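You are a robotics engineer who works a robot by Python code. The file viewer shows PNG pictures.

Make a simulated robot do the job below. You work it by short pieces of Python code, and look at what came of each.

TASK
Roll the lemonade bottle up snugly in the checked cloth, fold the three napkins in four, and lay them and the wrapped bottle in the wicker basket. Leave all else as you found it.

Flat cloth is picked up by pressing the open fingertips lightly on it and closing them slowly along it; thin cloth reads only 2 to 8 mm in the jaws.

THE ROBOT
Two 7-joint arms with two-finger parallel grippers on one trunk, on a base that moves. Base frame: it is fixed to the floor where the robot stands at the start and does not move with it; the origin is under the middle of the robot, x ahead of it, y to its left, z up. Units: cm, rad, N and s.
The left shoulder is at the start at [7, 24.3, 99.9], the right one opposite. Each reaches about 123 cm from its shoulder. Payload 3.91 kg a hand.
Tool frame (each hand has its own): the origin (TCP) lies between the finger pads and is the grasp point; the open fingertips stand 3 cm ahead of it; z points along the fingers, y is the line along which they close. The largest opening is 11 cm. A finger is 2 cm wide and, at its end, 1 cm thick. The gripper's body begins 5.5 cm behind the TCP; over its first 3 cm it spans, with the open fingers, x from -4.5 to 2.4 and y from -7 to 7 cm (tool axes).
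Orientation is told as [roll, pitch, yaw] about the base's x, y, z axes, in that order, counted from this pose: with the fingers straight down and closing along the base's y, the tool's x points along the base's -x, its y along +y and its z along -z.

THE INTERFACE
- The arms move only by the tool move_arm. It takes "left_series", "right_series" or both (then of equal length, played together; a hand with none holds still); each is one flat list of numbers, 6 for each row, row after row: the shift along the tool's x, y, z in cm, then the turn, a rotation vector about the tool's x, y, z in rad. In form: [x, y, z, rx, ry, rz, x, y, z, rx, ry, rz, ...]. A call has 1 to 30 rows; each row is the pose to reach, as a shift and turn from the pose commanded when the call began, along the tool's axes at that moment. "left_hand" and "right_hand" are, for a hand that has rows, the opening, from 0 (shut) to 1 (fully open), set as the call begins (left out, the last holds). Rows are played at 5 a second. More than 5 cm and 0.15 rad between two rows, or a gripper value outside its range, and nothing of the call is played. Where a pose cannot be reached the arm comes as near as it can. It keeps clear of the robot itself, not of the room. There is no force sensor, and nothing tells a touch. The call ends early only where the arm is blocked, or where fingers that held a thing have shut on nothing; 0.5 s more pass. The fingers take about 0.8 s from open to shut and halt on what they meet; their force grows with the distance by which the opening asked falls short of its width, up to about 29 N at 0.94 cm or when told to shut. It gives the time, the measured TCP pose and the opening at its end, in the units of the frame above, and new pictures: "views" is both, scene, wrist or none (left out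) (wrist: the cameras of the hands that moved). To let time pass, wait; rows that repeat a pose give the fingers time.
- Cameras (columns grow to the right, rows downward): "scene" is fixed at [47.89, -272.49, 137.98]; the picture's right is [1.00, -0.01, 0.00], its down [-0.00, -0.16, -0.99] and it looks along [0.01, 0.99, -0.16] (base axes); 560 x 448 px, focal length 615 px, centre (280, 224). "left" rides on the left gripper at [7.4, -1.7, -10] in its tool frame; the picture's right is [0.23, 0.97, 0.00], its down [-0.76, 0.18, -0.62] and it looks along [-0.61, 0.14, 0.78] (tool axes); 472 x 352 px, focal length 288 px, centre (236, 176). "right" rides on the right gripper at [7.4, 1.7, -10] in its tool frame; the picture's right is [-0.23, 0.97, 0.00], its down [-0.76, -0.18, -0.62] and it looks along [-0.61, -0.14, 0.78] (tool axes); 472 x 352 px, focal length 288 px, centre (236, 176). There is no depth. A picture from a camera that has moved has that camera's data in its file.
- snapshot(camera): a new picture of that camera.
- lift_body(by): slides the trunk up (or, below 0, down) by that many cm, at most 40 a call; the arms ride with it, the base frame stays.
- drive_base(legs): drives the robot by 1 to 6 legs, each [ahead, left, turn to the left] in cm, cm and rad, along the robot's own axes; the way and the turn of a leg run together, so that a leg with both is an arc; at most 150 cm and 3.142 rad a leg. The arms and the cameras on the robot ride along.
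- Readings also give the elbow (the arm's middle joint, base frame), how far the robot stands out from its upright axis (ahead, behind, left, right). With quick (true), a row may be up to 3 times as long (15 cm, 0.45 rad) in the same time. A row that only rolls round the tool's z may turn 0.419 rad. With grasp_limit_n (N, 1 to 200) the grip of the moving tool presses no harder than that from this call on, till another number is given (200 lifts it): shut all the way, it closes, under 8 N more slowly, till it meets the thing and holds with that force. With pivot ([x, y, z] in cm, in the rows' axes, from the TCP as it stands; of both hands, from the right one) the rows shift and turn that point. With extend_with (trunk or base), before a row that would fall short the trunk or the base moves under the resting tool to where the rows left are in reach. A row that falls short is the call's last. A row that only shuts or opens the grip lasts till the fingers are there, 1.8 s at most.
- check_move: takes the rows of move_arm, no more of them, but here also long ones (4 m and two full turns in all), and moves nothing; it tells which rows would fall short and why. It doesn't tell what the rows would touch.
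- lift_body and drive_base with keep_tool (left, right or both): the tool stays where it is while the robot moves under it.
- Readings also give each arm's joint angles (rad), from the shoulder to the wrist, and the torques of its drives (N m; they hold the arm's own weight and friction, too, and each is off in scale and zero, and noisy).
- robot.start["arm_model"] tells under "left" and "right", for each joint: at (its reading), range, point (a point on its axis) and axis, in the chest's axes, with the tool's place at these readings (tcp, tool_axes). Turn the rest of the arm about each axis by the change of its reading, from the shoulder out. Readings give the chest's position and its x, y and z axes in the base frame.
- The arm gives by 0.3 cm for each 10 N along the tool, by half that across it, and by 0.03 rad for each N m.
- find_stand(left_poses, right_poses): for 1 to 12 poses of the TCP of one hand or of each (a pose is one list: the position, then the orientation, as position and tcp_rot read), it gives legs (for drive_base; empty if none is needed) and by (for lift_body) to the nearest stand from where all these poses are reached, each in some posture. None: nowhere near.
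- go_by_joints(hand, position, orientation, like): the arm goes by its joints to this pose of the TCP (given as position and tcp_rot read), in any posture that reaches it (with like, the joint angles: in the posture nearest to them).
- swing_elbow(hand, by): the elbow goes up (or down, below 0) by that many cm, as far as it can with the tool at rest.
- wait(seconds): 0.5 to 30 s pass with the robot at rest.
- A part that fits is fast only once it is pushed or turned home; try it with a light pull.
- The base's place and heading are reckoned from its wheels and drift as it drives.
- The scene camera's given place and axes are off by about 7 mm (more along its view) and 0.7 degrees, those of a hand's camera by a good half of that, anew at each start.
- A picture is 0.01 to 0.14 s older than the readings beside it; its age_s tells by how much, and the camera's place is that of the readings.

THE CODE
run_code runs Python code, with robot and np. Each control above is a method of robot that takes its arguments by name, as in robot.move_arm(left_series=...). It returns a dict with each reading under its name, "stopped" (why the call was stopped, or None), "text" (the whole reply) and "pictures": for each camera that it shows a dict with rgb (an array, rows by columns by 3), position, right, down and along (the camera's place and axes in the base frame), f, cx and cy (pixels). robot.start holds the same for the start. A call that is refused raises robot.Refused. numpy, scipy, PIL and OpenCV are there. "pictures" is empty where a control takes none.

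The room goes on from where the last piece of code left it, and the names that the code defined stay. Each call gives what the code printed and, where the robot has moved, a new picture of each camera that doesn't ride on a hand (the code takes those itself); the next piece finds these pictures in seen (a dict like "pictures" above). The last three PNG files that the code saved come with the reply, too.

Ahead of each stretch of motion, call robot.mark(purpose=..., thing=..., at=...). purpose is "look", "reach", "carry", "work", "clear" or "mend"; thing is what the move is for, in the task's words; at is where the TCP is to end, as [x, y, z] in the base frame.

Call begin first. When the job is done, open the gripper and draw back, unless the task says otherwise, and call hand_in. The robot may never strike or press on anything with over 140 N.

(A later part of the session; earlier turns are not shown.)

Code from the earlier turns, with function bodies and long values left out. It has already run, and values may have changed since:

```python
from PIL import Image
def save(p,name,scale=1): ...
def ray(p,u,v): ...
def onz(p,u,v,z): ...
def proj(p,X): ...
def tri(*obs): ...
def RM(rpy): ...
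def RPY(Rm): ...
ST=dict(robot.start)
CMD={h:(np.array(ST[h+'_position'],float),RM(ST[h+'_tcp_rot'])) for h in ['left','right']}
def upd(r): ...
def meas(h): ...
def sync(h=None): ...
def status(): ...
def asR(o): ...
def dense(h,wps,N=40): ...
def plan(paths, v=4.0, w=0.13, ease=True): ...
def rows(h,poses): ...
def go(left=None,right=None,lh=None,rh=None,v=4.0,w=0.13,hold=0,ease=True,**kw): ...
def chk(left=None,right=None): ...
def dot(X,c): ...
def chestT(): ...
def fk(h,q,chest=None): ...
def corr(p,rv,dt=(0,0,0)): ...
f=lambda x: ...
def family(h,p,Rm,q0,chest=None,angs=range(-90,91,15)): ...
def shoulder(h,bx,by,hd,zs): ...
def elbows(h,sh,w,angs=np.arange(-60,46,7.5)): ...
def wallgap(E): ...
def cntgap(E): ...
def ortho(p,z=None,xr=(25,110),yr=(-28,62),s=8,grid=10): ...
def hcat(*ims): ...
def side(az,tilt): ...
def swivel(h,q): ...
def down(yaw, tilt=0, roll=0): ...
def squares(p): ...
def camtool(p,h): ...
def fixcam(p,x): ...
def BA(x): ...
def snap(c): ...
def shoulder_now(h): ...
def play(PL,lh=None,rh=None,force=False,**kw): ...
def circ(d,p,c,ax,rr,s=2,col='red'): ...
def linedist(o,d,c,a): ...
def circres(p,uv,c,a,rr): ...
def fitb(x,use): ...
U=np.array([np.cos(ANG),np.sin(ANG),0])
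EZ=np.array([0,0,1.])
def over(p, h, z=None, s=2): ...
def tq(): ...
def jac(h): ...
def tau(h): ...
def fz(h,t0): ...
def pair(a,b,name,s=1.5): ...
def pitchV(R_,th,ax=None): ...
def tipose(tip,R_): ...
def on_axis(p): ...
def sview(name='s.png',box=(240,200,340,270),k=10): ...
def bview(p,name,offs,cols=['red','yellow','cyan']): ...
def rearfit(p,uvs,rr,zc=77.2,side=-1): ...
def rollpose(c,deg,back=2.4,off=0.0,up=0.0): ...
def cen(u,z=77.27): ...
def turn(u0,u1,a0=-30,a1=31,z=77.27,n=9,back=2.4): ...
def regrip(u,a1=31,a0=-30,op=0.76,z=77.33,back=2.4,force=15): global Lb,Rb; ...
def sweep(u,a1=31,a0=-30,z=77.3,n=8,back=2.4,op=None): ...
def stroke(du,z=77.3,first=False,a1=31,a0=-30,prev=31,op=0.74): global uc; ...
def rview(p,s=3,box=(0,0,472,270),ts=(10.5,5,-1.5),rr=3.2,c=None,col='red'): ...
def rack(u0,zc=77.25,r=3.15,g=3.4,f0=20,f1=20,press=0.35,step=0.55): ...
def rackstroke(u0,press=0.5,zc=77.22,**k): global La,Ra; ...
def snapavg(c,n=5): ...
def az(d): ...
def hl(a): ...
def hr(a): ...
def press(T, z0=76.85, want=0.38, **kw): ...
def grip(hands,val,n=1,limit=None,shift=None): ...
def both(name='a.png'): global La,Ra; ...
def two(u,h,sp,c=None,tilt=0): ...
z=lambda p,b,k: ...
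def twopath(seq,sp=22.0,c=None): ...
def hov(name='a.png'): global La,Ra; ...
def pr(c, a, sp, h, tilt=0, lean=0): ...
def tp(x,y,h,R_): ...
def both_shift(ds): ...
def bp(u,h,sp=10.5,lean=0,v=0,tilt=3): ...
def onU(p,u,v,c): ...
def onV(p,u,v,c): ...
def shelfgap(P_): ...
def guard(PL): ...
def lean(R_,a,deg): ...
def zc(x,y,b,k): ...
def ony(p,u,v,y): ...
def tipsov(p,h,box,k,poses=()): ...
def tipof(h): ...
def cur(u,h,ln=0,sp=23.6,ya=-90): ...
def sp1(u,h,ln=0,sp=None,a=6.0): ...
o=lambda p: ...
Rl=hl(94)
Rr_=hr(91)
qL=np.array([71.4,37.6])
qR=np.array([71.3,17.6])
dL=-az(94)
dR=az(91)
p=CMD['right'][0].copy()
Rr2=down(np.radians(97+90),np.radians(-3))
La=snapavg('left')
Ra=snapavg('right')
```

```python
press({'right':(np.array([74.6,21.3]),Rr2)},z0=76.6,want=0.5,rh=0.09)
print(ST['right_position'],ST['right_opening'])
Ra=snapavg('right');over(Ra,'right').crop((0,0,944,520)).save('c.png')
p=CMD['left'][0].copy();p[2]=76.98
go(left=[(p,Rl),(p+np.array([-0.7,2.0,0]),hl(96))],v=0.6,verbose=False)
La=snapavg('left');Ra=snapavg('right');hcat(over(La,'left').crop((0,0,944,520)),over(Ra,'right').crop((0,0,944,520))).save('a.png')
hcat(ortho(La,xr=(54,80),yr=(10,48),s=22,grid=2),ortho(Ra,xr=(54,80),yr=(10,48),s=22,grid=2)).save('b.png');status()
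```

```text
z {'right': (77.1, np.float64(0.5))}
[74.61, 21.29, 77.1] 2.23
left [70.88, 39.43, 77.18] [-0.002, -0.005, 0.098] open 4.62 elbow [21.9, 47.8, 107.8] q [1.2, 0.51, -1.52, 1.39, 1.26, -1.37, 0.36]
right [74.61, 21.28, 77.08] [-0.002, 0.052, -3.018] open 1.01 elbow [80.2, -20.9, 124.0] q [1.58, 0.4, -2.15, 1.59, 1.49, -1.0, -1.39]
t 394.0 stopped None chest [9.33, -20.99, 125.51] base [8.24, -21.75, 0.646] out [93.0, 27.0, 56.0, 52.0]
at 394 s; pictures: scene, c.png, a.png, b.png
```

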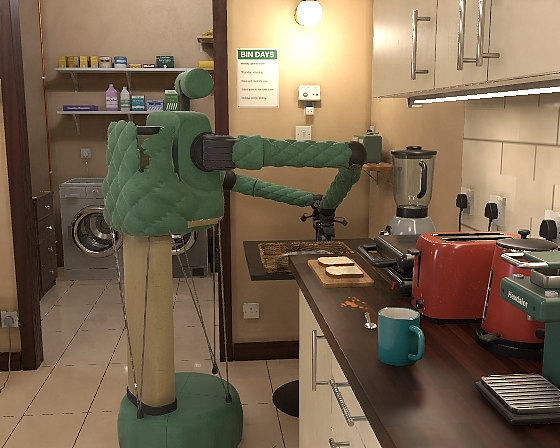

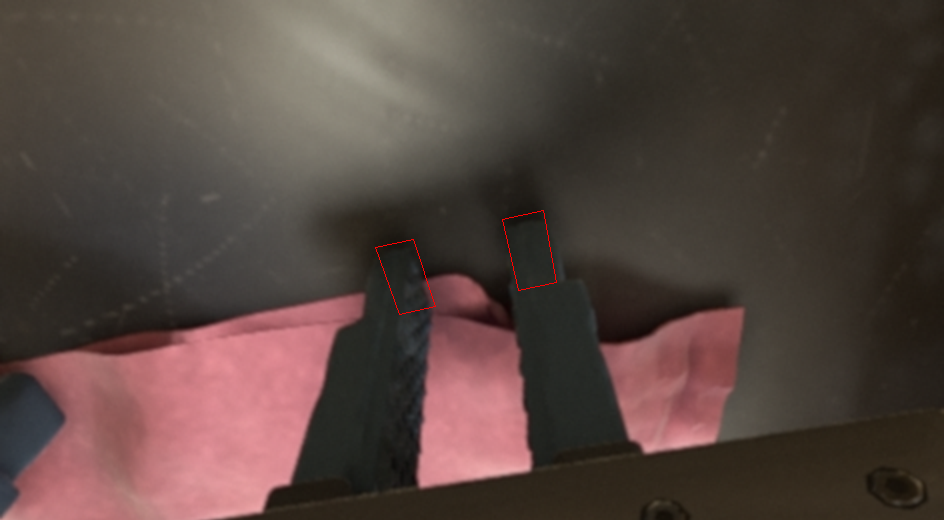

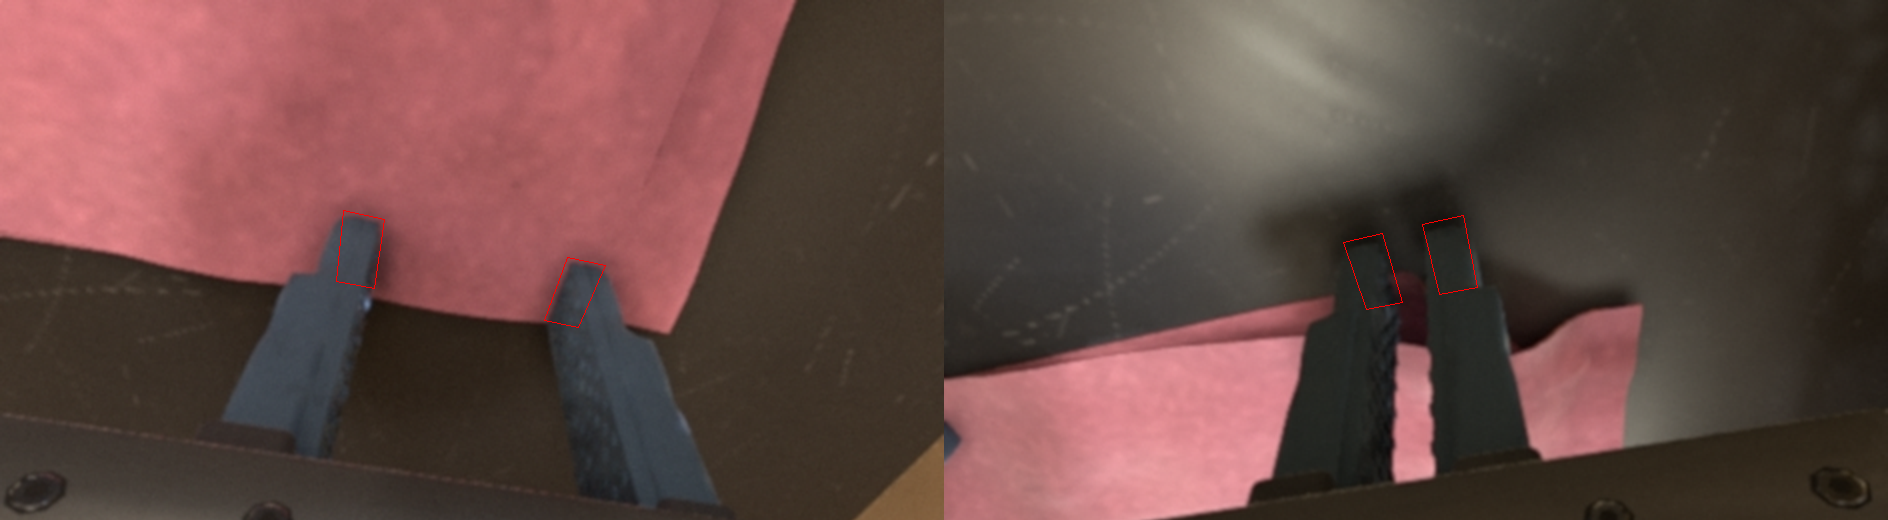

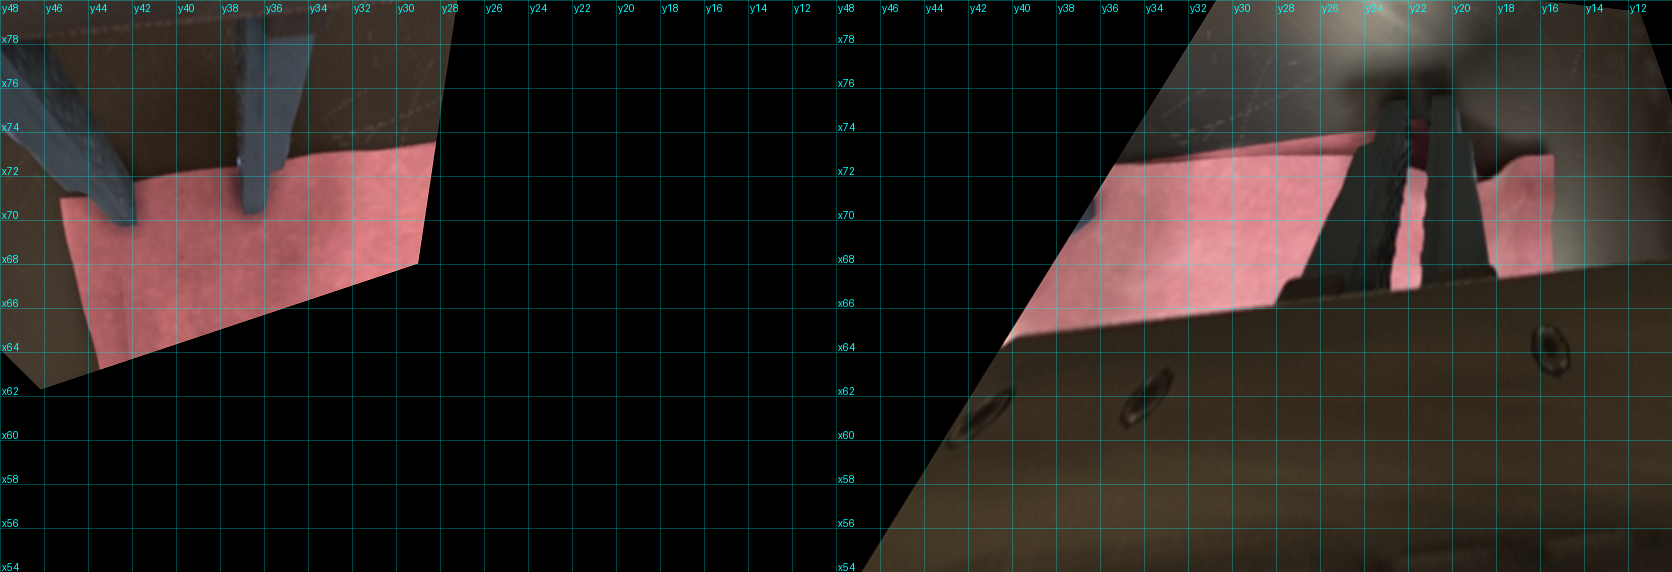

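```python
p=CMD['left'][0].copy()
go(left=[(p+np.array([-0.6,2.2,0]),hl(98))],v=0.6,verbose=False)
La=snapavg('left');Ra=snapavg('right');hcat(over(La,'left').crop((0,0,944,520)),over(Ra,'right').crop((0,0,944,520))).save('a.png')
hcat(ortho(La,xr=(54,80),yr=(10,48),s=22,grid=2),ortho(Ra,xr=(54,80),yr=(10,48),s=22,grid=2)).save('b.png');status()
```

```text
left [70.32, 41.55, 77.18] [0.0, -0.004, 0.133] open 4.66 elbow [21.1, 48.2, 107.8] q [1.19, 0.53, -1.51, 1.37, 1.26, -1.37, 0.36]
right [74.63, 21.28, 77.07] [0.002, 0.049, -3.016] open 0.9 elbow [80.2, -20.8, 124.0] q [1.58, 0.4, -2.15, 1.59, 1.5, -1.0, -1.4]
t 395.3 stopped None chest [9.32, -20.99, 125.51] base [8.24, -21.75, 0.646] out [94.0, 27.0, 57.0, 52.0]
at 395 s; pictures: scene, a.png, b.png
```

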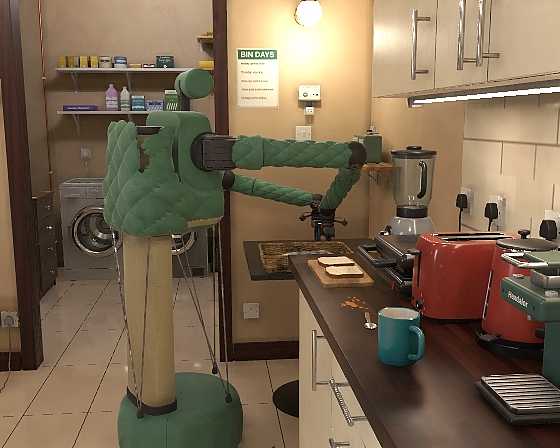

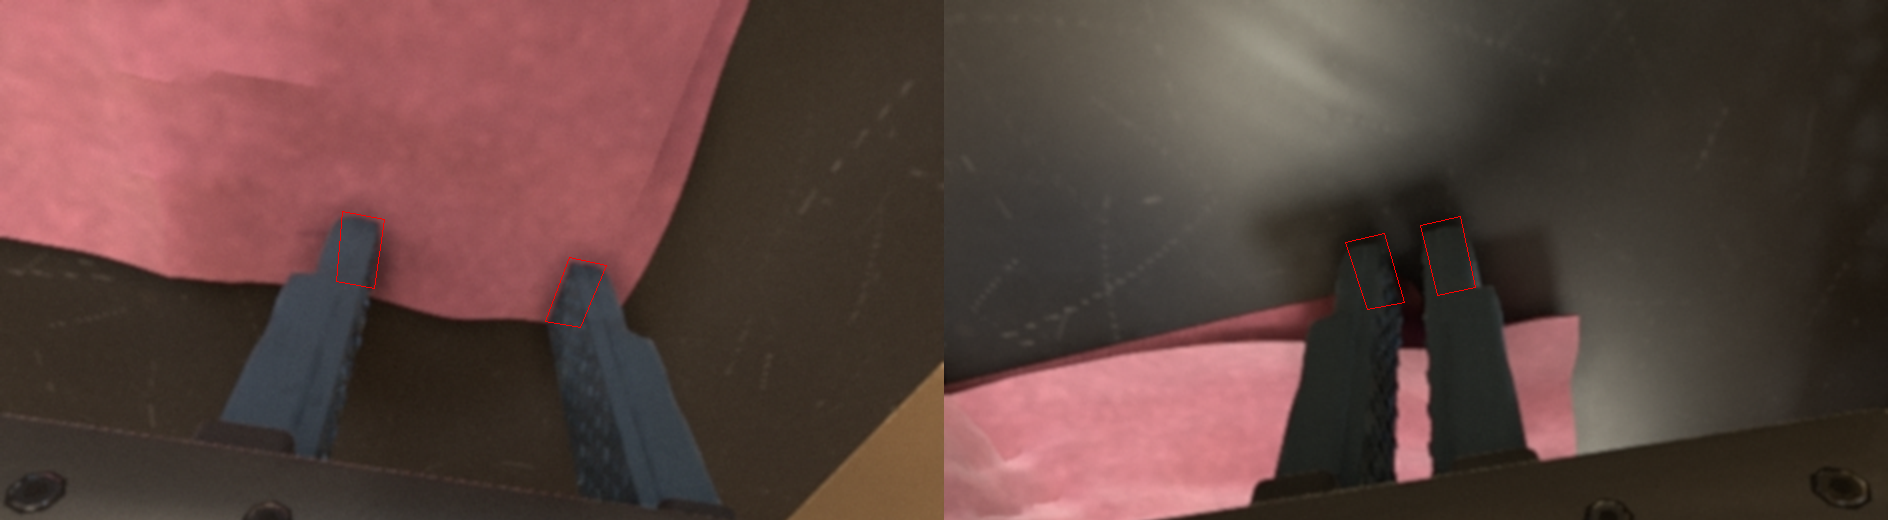

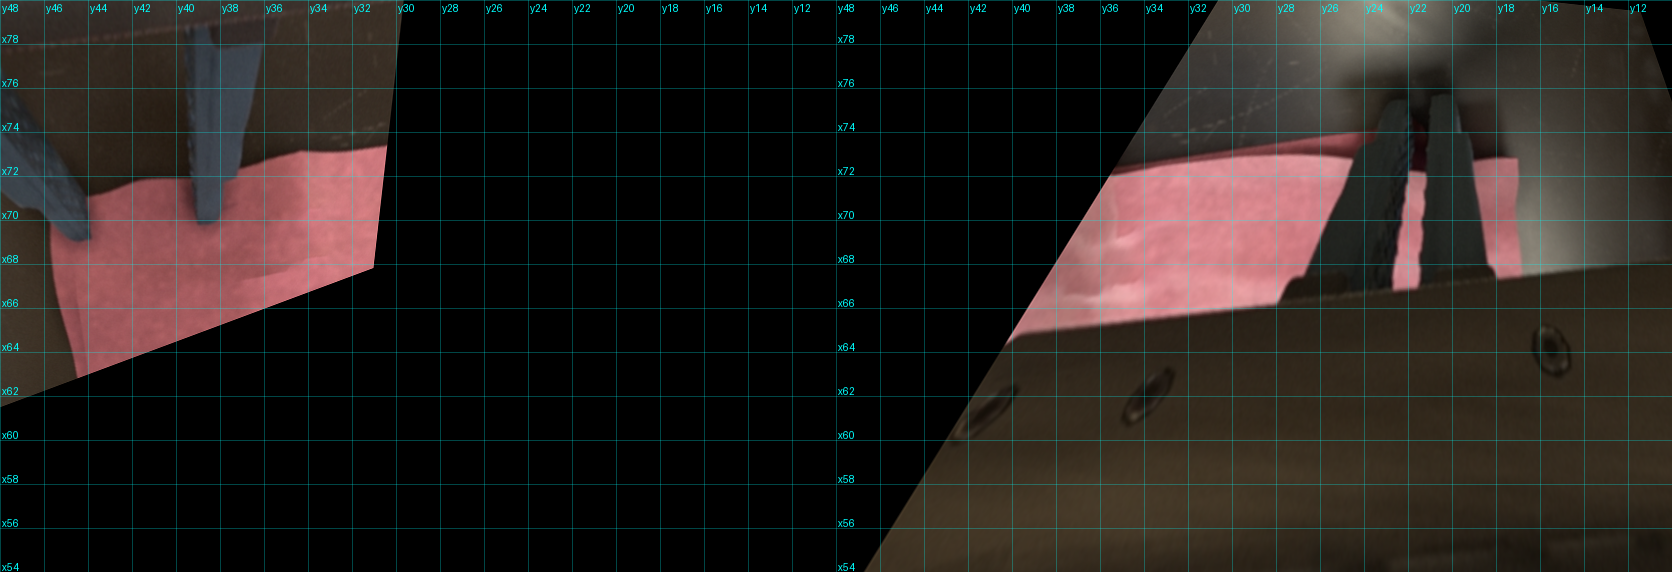

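```python
p=CMD['left'][0].copy()
go(left=[(p+np.array([-0.6,0.8,0]),hl(99))],v=0.6,verbose=False)
pl_=CMD['left'][0].copy();pr_=CMD['right'][0].copy()
robot.mark(purpose='reach',thing='pink napkin',at=[62,30,77.1])
go(left=[(pl_+EZ*3,CMD['left'][1])],right=[(pr_+EZ*3+U*0.4,CMD['right'][1])],v=2.5,verbose=False)
l2,r2=pr(np.array([66.5,30.8]),97,10.5,7.5,4)
go(left=[tipose([65,38,74.1+7],l2[1]),l2],right=[tipose([74,25,74.1+7],r2[1]),r2],lh=0.42,rh=0.42,v=3)
La=snapavg('left');Ra=snapavg('right');hcat(over(La,'left').crop((0,0,944,520)),over(Ra,'right').crop((0,0,944,520))).save('a.png')
hcat(ortho(La,xr=(54,80),yr=(12,50),s=22,grid=2),ortho(Ra,xr=(54,80),yr=(12,50),s=22,grid=2)).save('b.png')
```

```text
left [61.14, 30.14, 84.47] [0.0, -0.07, 0.122] open 4.66 elbow [14.5, 51.4, 109.7] q [1.2, 0.67, -1.51, 1.84, 1.2, -1.43, 0.66]
right [71.95, 31.43, 84.61] [0.004, -0.075, -3.016] open 4.6 elbow [77.8, -14.5, 125.1] q [1.59, 0.28, -2.02, 1.43, 1.74, -1.13, -1.53]
t 399.0 stopped None chest [9.37, -20.77, 125.45] base [8.24, -21.75, 0.646] out [92.0, 27.0, 63.0, 45.0]
guard {'left': (3.9, 83.2, 18.3), 'right': (9.5, 84.2, 9.5)}
at 399 s; pictures: scene, a.png, b.png
```

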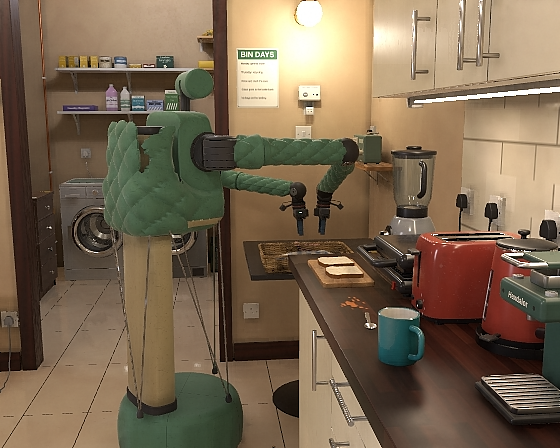

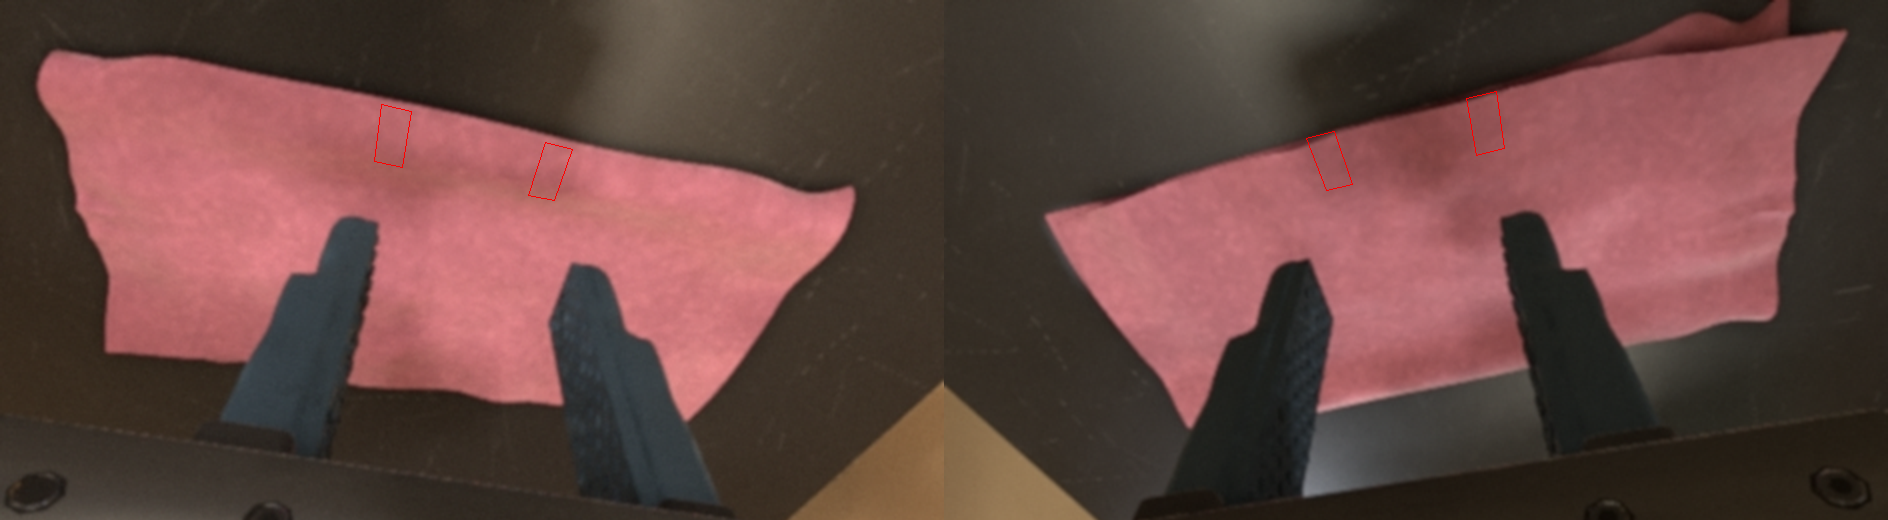

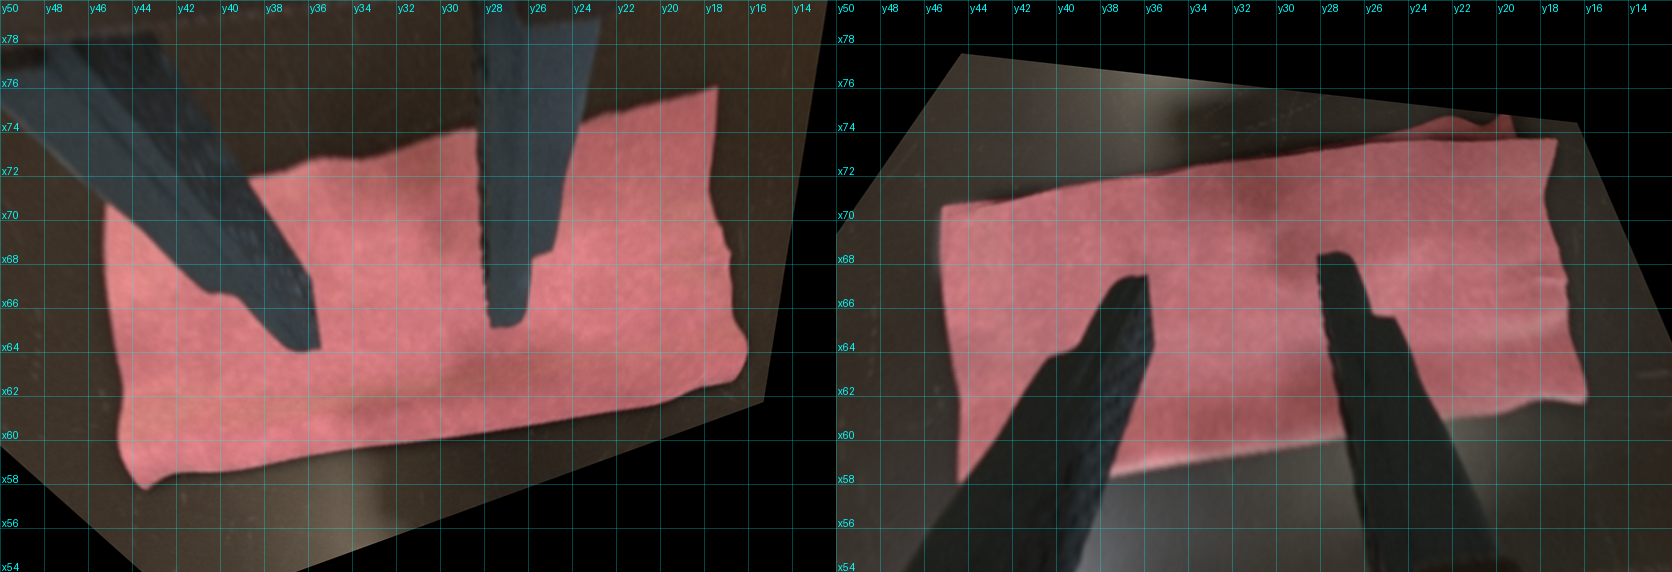

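```python
tL=np.array([61.3,30.4]);tR=np.array([71.7,31.7]);cP=(tL+tR)/2;spP=np.linalg.norm(tR-tL);aP=np.degrees(np.arctan2(*(tR-tL)[::-1]))+90;print(cP,spP,aP)
l3,r3=pr(cP,aP,spP,0,3);l4,r4=pr(cP,aP,spP,2.2,3)
go(left=[l4],right=[r4],v=3,verbose=False)
press({'left':(l3[0][:2],l3[1]),'right':(r3[0][:2],r3[1])},z0=76.8,want=0.4)
hov('b.png')
grip(['left','right'],0.2,limit=7.9)
grip(['left','right'],0,n=4,limit=14)
both('a.png')
```

```text
[66.5  31.05] 10.480935072788121 97.1250163489018
z {'left': (77.17, np.float64(0.37)), 'right': (77.14, np.float64(0.34))}
open {'left': 2.1, 'right': 2.16} 403.5
open {'left': 0.21, 'right': 0.42} 405.7
at 406 s; pictures: scene, b.png, a.png
```

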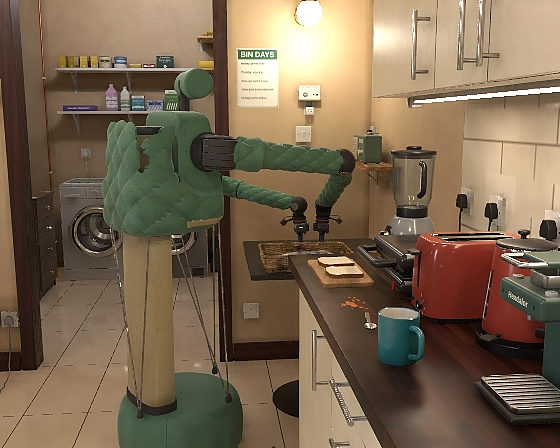

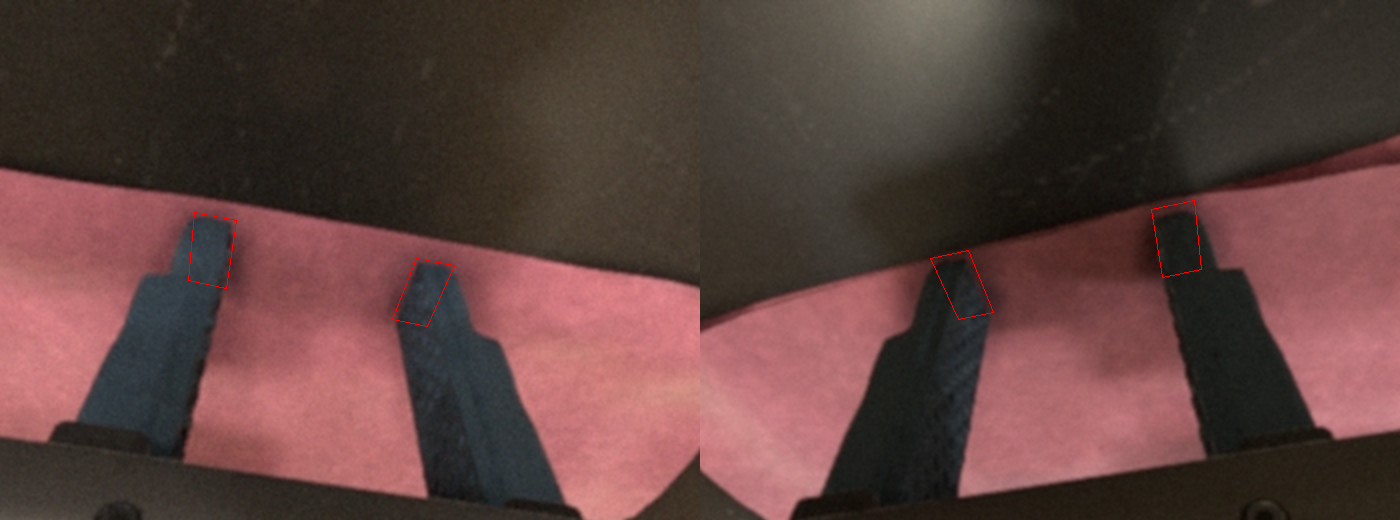

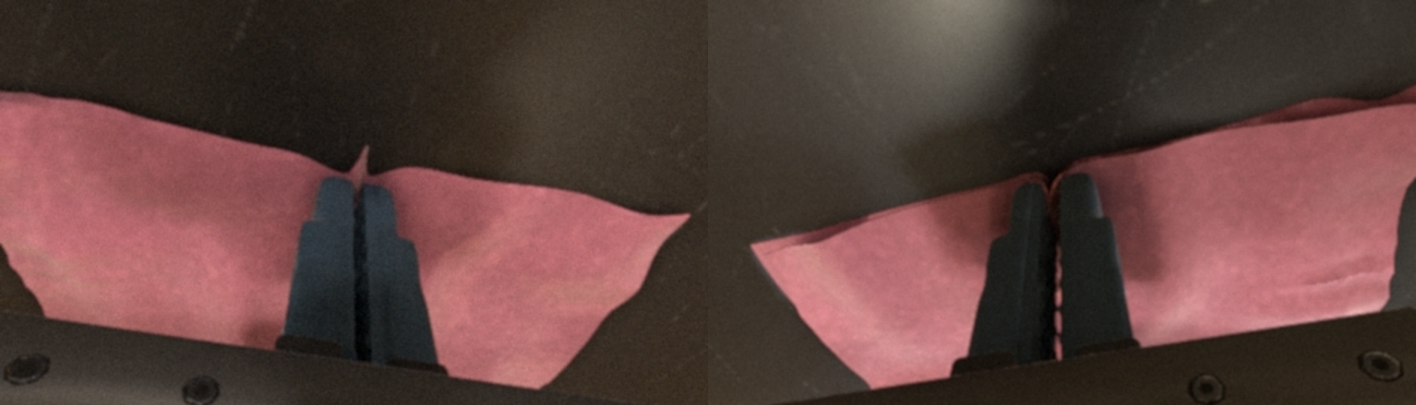

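```python
seq=[pr(cP,aP,spP,1.5,3),pr(cP+[0.3,-1],aP,spP,8,3),pr(cP+[1,-4],aP-5,spP,16,3),pr(cP+[1,-10],aP-20,spP,23,3)]
robot.mark(purpose='work',thing='pink napkin',at=list(seq[-1][1][0].round(1)))
go(left=[s[0] for s in seq],right=[s[1] for s in seq],v=2.6,hold=2)
La=snap('left');Ra=snap('right');hcat(Image.fromarray(La['rgb']).resize((708,528)),Image.fromarray(Ra['rgb']).resize((708,528))).save('a.png')
S9=snapavg('scene',3);z(S9,(270,180,370,260),9).save('s.png')
```

```text
left [62.33, 22.19, 99.95] [-0.002, -0.052, -0.227] open 0.19 elbow [20.0, 51.2, 116.5] q [1.37, 0.59, -1.44, 1.96, 1.39, -1.6, 0.48]
right [72.81, 19.73, 100.11] [-0.002, -0.051, 2.92] open 0.4 elbow [80.8, -27.9, 136.4] q [1.83, 0.52, -2.02, 1.78, 1.77, -1.2, -1.11]
t 408.8 stopped None chest [9.44, -20.92, 125.44] base [8.24, -21.75, 0.646] out [83.0, 27.0, 60.0, 58.0]
guard {'left': (4.4, 72.6, 23.5), 'right': (10.3, 86.3, 10.3)}
at 410 s; pictures: scene, a.png, s.png
```

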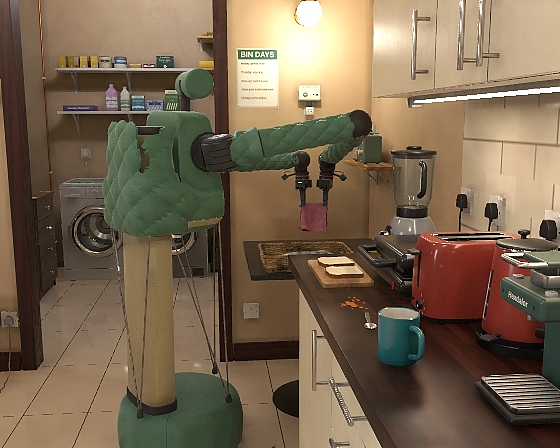

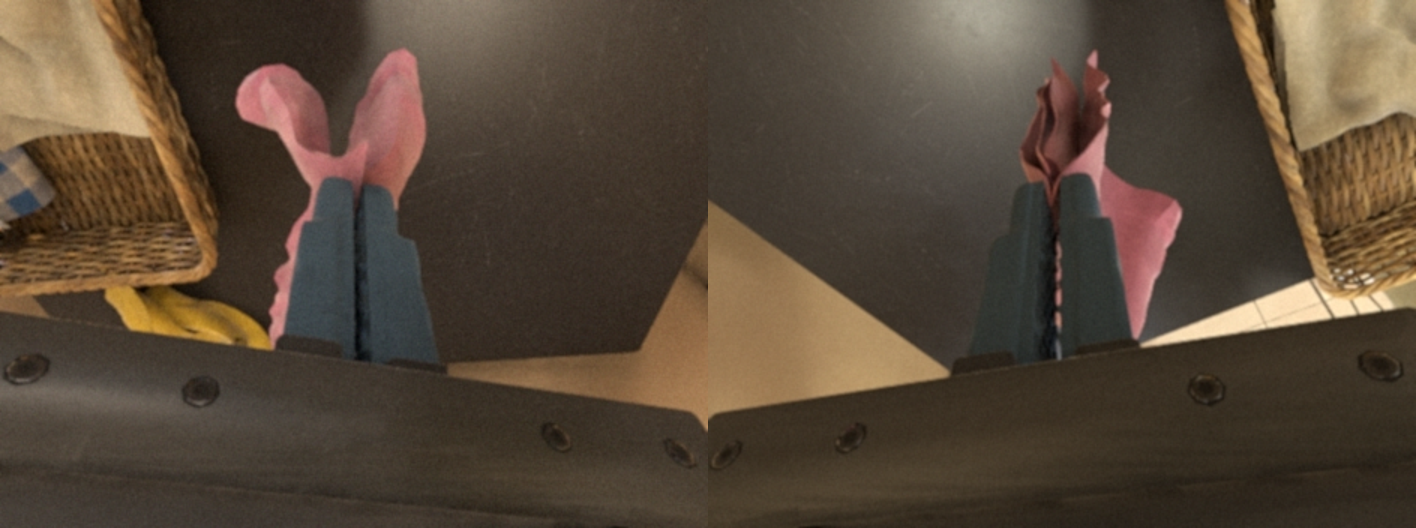

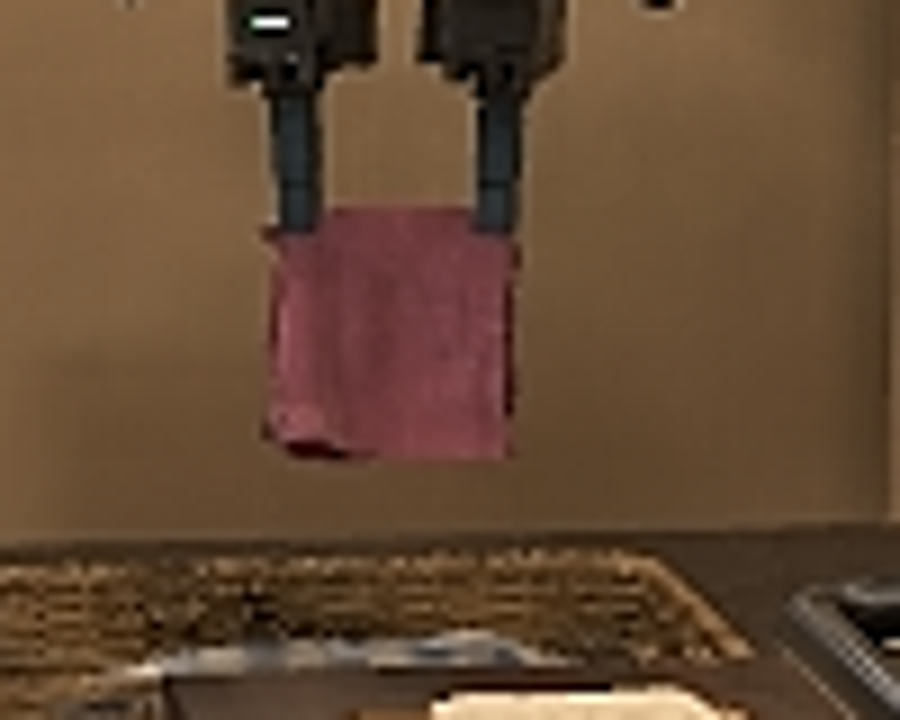

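```python
m1=pr(np.array([64,9.]),40,spP,23.5,3);s2=bp(-2,21,sp=10.4,v=0.5);s3=bp(-2.5,16.2,sp=10.3,v=0.4)
seq=[m1,s2,s3]
r=chk([s[0] for s in seq],[s[1] for s in seq]);g=guard(plan({'left':[s[0] for s in seq],'right':[s[1] for s in seq]}));print(g)
if 'every row' in r['text'] and g['right'][0]>-1:
    robot.mark(purpose='carry',thing='pink napkin',at=list(bp(12.5,3.8)[1][0].round(1)))
    go(left=[s[0] for s in seq],right=[s[1] for s in seq],v=3,w=0.12,hold=2,force=True)
    La=snap('left');Ra=snap('right');hcat(Image.fromarray(La['rgb']).resize((708,528)),Image.fromarray(Ra['rgb']).resize((708,528))).save('a.png')
```

```text
every row is in reach
{'left': (5.3, 64.7, 23.8), 'right': (3.7, 70.6, 11.8)}
left [58.96, 4.4, 93.09] [0.0, -0.052, -1.473] open 0.19 elbow [28.8, 45.7, 113.2] q [1.33, 0.4, -1.59, 2.06, 1.34, -1.53, -0.45]
right [60.06, -6.18, 93.35] [0.002, -0.051, 1.67] open 0.38 elbow [81.1, -48.0, 132.7] q [1.83, 0.9, -2.18, 2.41, 1.33, -1.13, 0.49]
t 414.5 stopped None chest [9.42, -21.28, 125.48] base [8.24, -21.75, 0.646] out [66.0, 27.0, 48.0, 74.0]
guard {'left': (5.2, 64.7, 23.7), 'right': (3.6, 70.8, 11.7)}
at 415 s; pictures: scene, a.png
```

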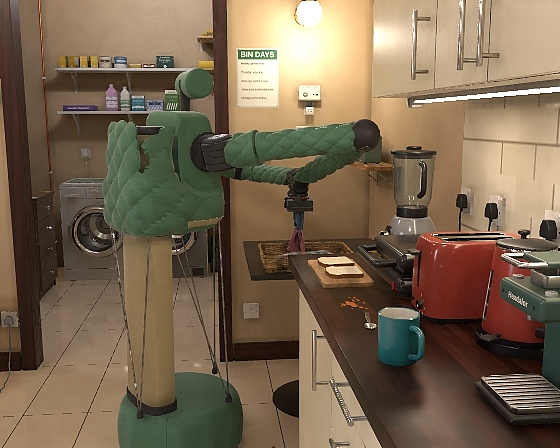

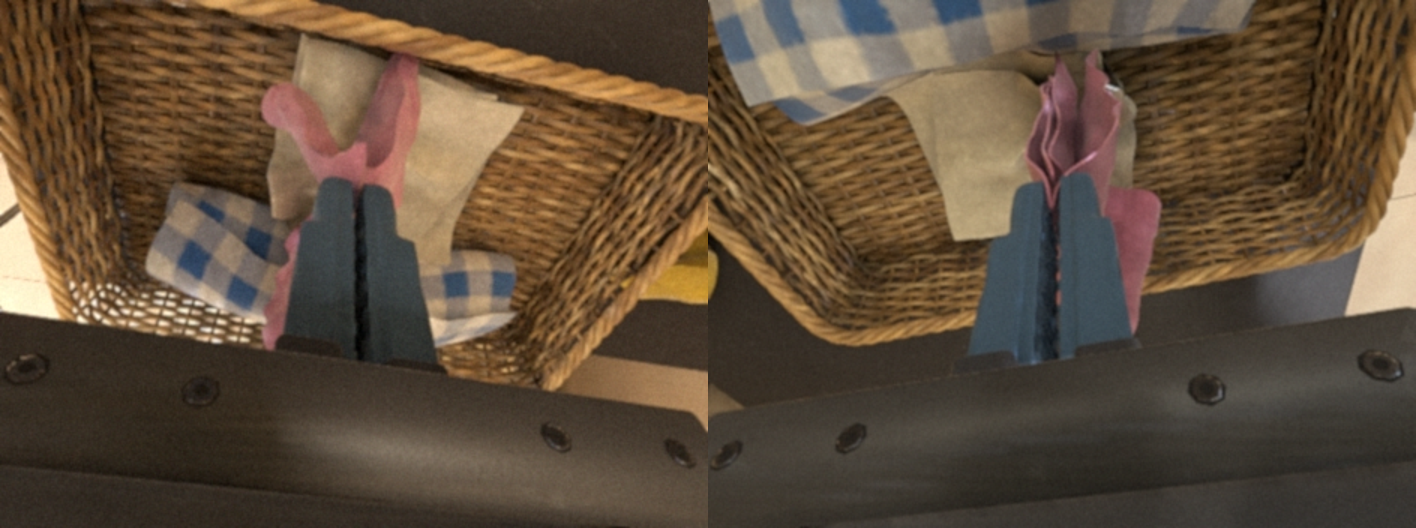

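```python
seq=[bp(-1.5,14.0,10.3,3,0.4),bp(1.2,12.9,10.3,8,0.45),bp(4.5,11.9,10.3,12,0.55),bp(7.8,10.0,10.3,14,0.65)]
go(left=[s[0] for s in seq],right=[s[1] for s in seq],v=1.8,w=0.1,force=True)
La=snap('left');Ra=snap('right');hcat(Image.fromarray(La['rgb']).resize((708,528)),Image.fromarray(Ra['rgb']).resize((708,528))).save('a.png')
```

```text
left [69.9, 5.7, 86.84] [-0.244, -0.044, -1.463] open 0.19 elbow [35.8, 39.4, 111.1] q [1.3, 0.22, -1.61, 1.64, 1.51, -1.61, -0.68]
right [71.05, -4.89, 87.04] [0.246, -0.052, 1.656] open 0.38 elbow [81.0, -49.9, 129.0] q [1.74, 0.94, -2.18, 2.08, 1.68, -1.04, 0.0]
t 417.4 stopped None chest [9.62, -21.33, 125.47] base [8.24, -21.75, 0.646] out [76.0, 27.0, 39.0, 76.0]
guard {'left': (11.8, 77.6, 13.8), 'right': (3.4, 60.0, 19.5)}
at 417 s; pictures: scene, a.png
```

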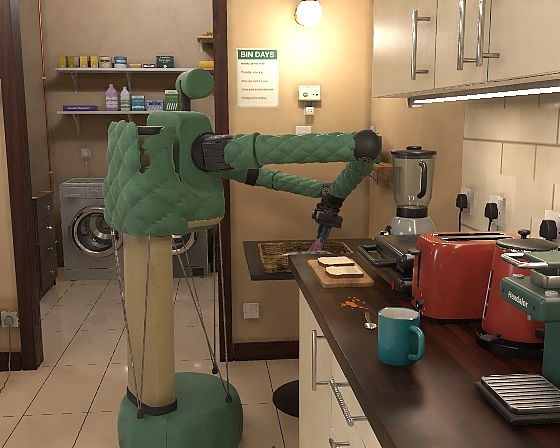

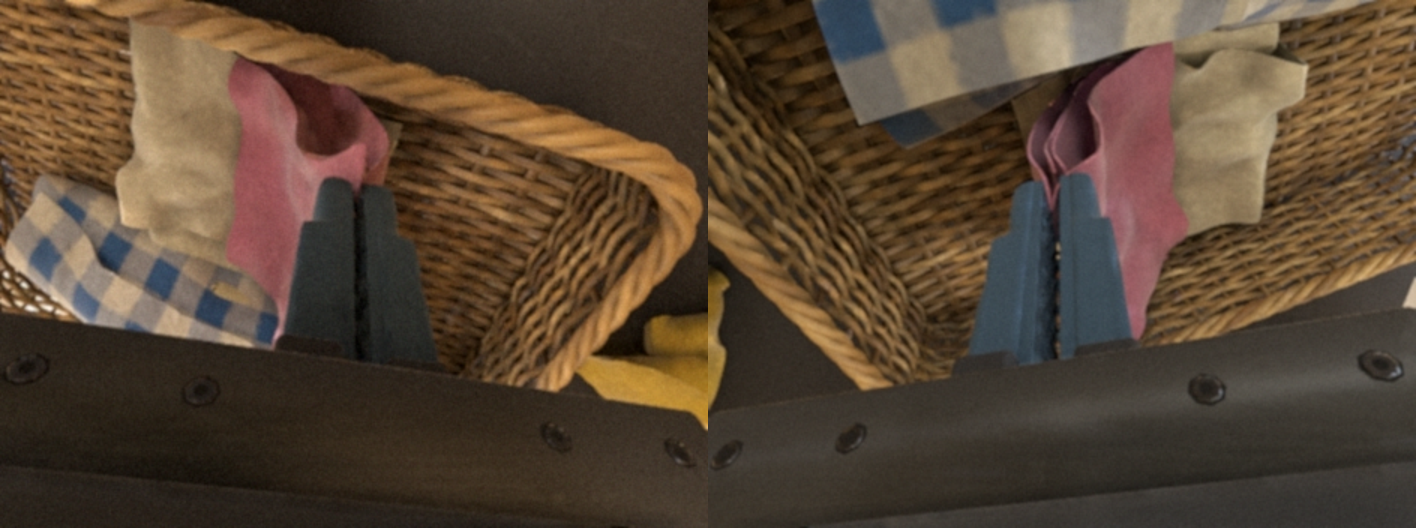

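```python
seq=[bp(10.3,7.2,10.2,12,0.65),bp(11.9,3.6,10.0,9,0.6)]
go(left=[s[0] for s in seq],right=[s[1] for s in seq],v=1.6,w=0.1,force=True,verbose=False)
La=snap('left');Ra=snap('right');pair(La,Ra,'b.png')
robot.mark(purpose='clear',thing='pink napkin',at=[74,-4,95])
s=bp(13.3,3.6,10.0,9,0.6)
play({'left':[CMD['left'],s[0]],'right':[CMD['right'],s[1]]},lh=0.27,rh=0.27,force=True,verbose=False)
seq=[bp(13.9,6,10,7,0.6),bp(13,12,10.5,3,0.8),bp(10,18,13,0,2)]
go(left=[s[0] for s in seq],right=[s[1] for s in seq],v=3,w=0.1,force=True)
La=snapavg('left');Ra=snapavg('right');hcat(Image.fromarray(La['rgb']).resize((708,528)),Image.fromarray(Ra['rgb']).resize((708,528))).save('a.png')
hcat(ortho(La,z=76,xr=(42,108),yr=(-20,16),s=14,grid=5),ortho(Ra,z=76,xr=(42,108),yr=(-20,16),s=14,grid=5)).save('c.png')
```

```text
left [71.07, 8.57, 94.98] [-0.004, -0.052, -1.477] open 2.98 elbow [33.1, 43.0, 115.4] q [1.37, 0.3, -1.55, 1.77, 1.4, -1.53, -0.66]
right [72.45, -4.71, 95.13] [0.003, -0.049, 1.667] open 2.98 elbow [80.1, -52.3, 132.0] q [1.82, 0.98, -2.11, 2.2, 1.48, -1.18, 0.17]
t 423.6 stopped None chest [9.54, -21.31, 125.57] base [8.24, -21.75, 0.646] out [75.0, 27.0, 43.0, 77.0]
guard {'left': (11.9, 82.0, 11.9), 'right': (2.8, 64.4, 18.1)}
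at 424 s; pictures: scene, b.png, a.png, c.png
```

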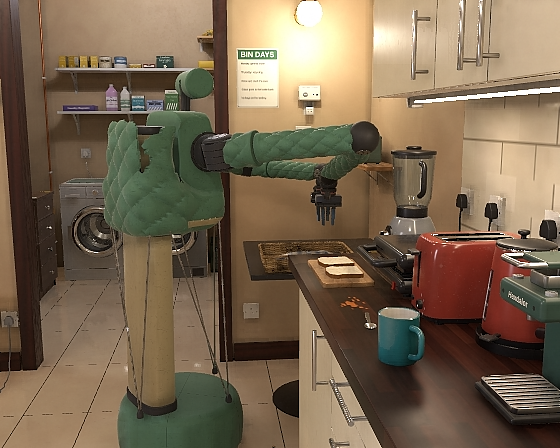

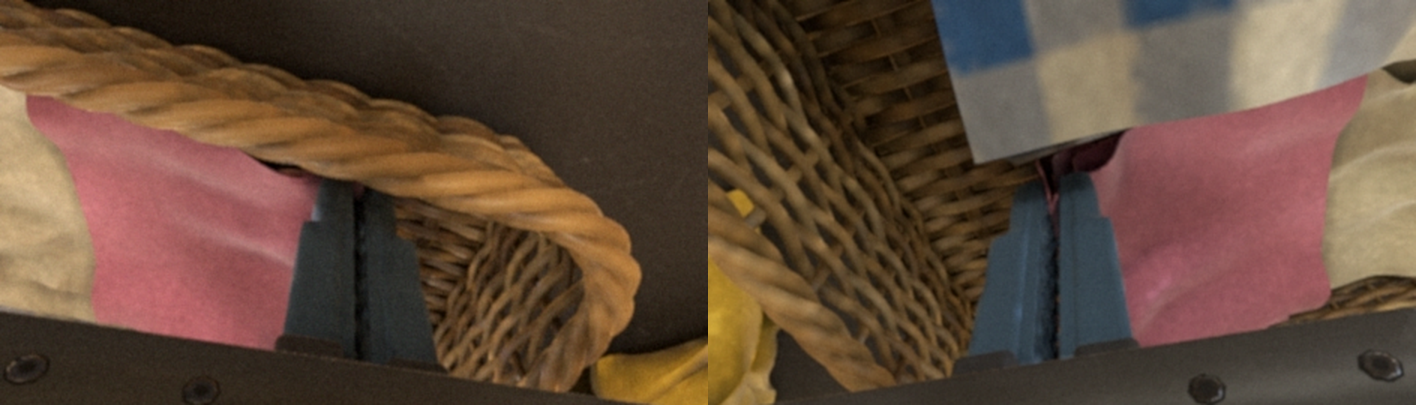

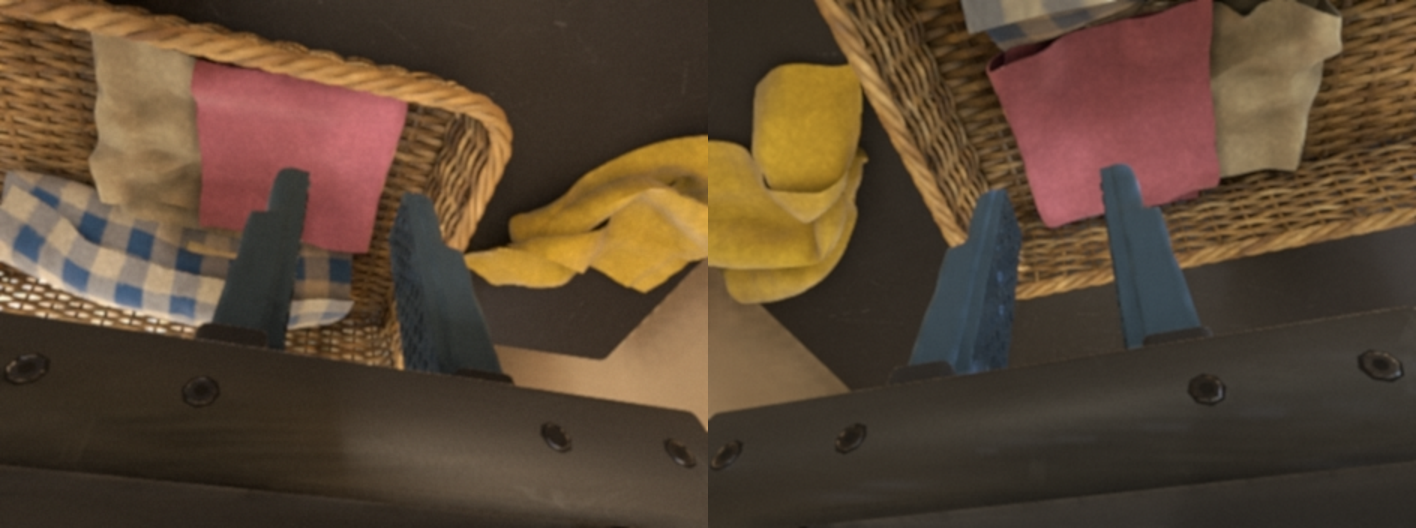

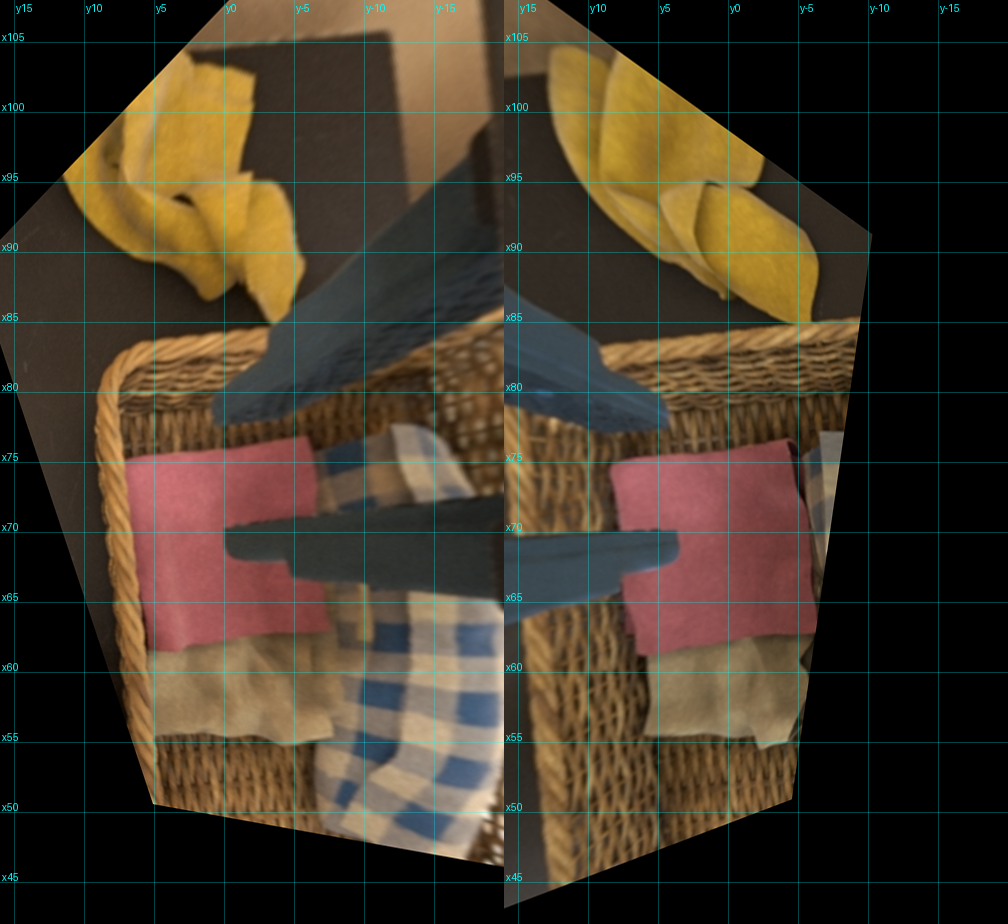

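```python
rw=[tipose([83,-4,74.1+17],hr(5.5)),tipose([94,-2,74.1+12],hr(5.5))]
lw=[tipose([73,12,74.1+18],hl(25)),tipose([76,14,74.1+17],down(np.radians(65-90),np.radians(15)))]
r=chk(lw,rw);g=guard(plan({'left':lw,'right':rw}));print(g)
if 'every row' in r['text']:
    robot.mark(purpose='reach',thing='yellow napkin',at=[99,0,77.1])
    go(left=lw,right=rw,lh=0.42,rh=0.42,v=3.5,w=0.13)
    La=snapavg('left');Ra=snapavg('right');z(Ra,(60,0,412,240),3).save('a.png');z(La,(60,0,412,240),3).save('c.png')
    hcat(ortho(La,z=74.6,xr=(80,108),yr=(-12,16),s=24,grid=2),ortho(Ra,z=74.6,xr=(80,108),yr=(-12,16),s=24,grid=2)).save('b.png')
```

```text
every row is in reach
{'left': (11.9, 74.8, 13.3), 'right': (3.0, 76.0, 8.6)}
left [75.31, 14.27, 93.79] [0.005, -0.26, -0.442] open 4.6 elbow [29.0, 44.9, 111.1] q [1.28, 0.38, -1.45, 1.74, 1.23, -1.37, 0.26]
right [94.06, -1.99, 89.03] [0.003, -0.002, 1.667] open 4.58 elbow [81.7, -47.0, 128.9] q [1.71, 0.89, -2.09, 1.68, 1.61, -1.15, -0.26]
t 426.7 stopped None chest [9.62, -21.22, 125.46] base [8.24, -21.75, 0.646] out [87.0, 27.0, 48.0, 74.0]
guard {'left': (11.9, 74.8, 13.2), 'right': (3.0, 76.0, 8.6)}
at 427 s; pictures: scene, a.png, c.png, b.png
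```

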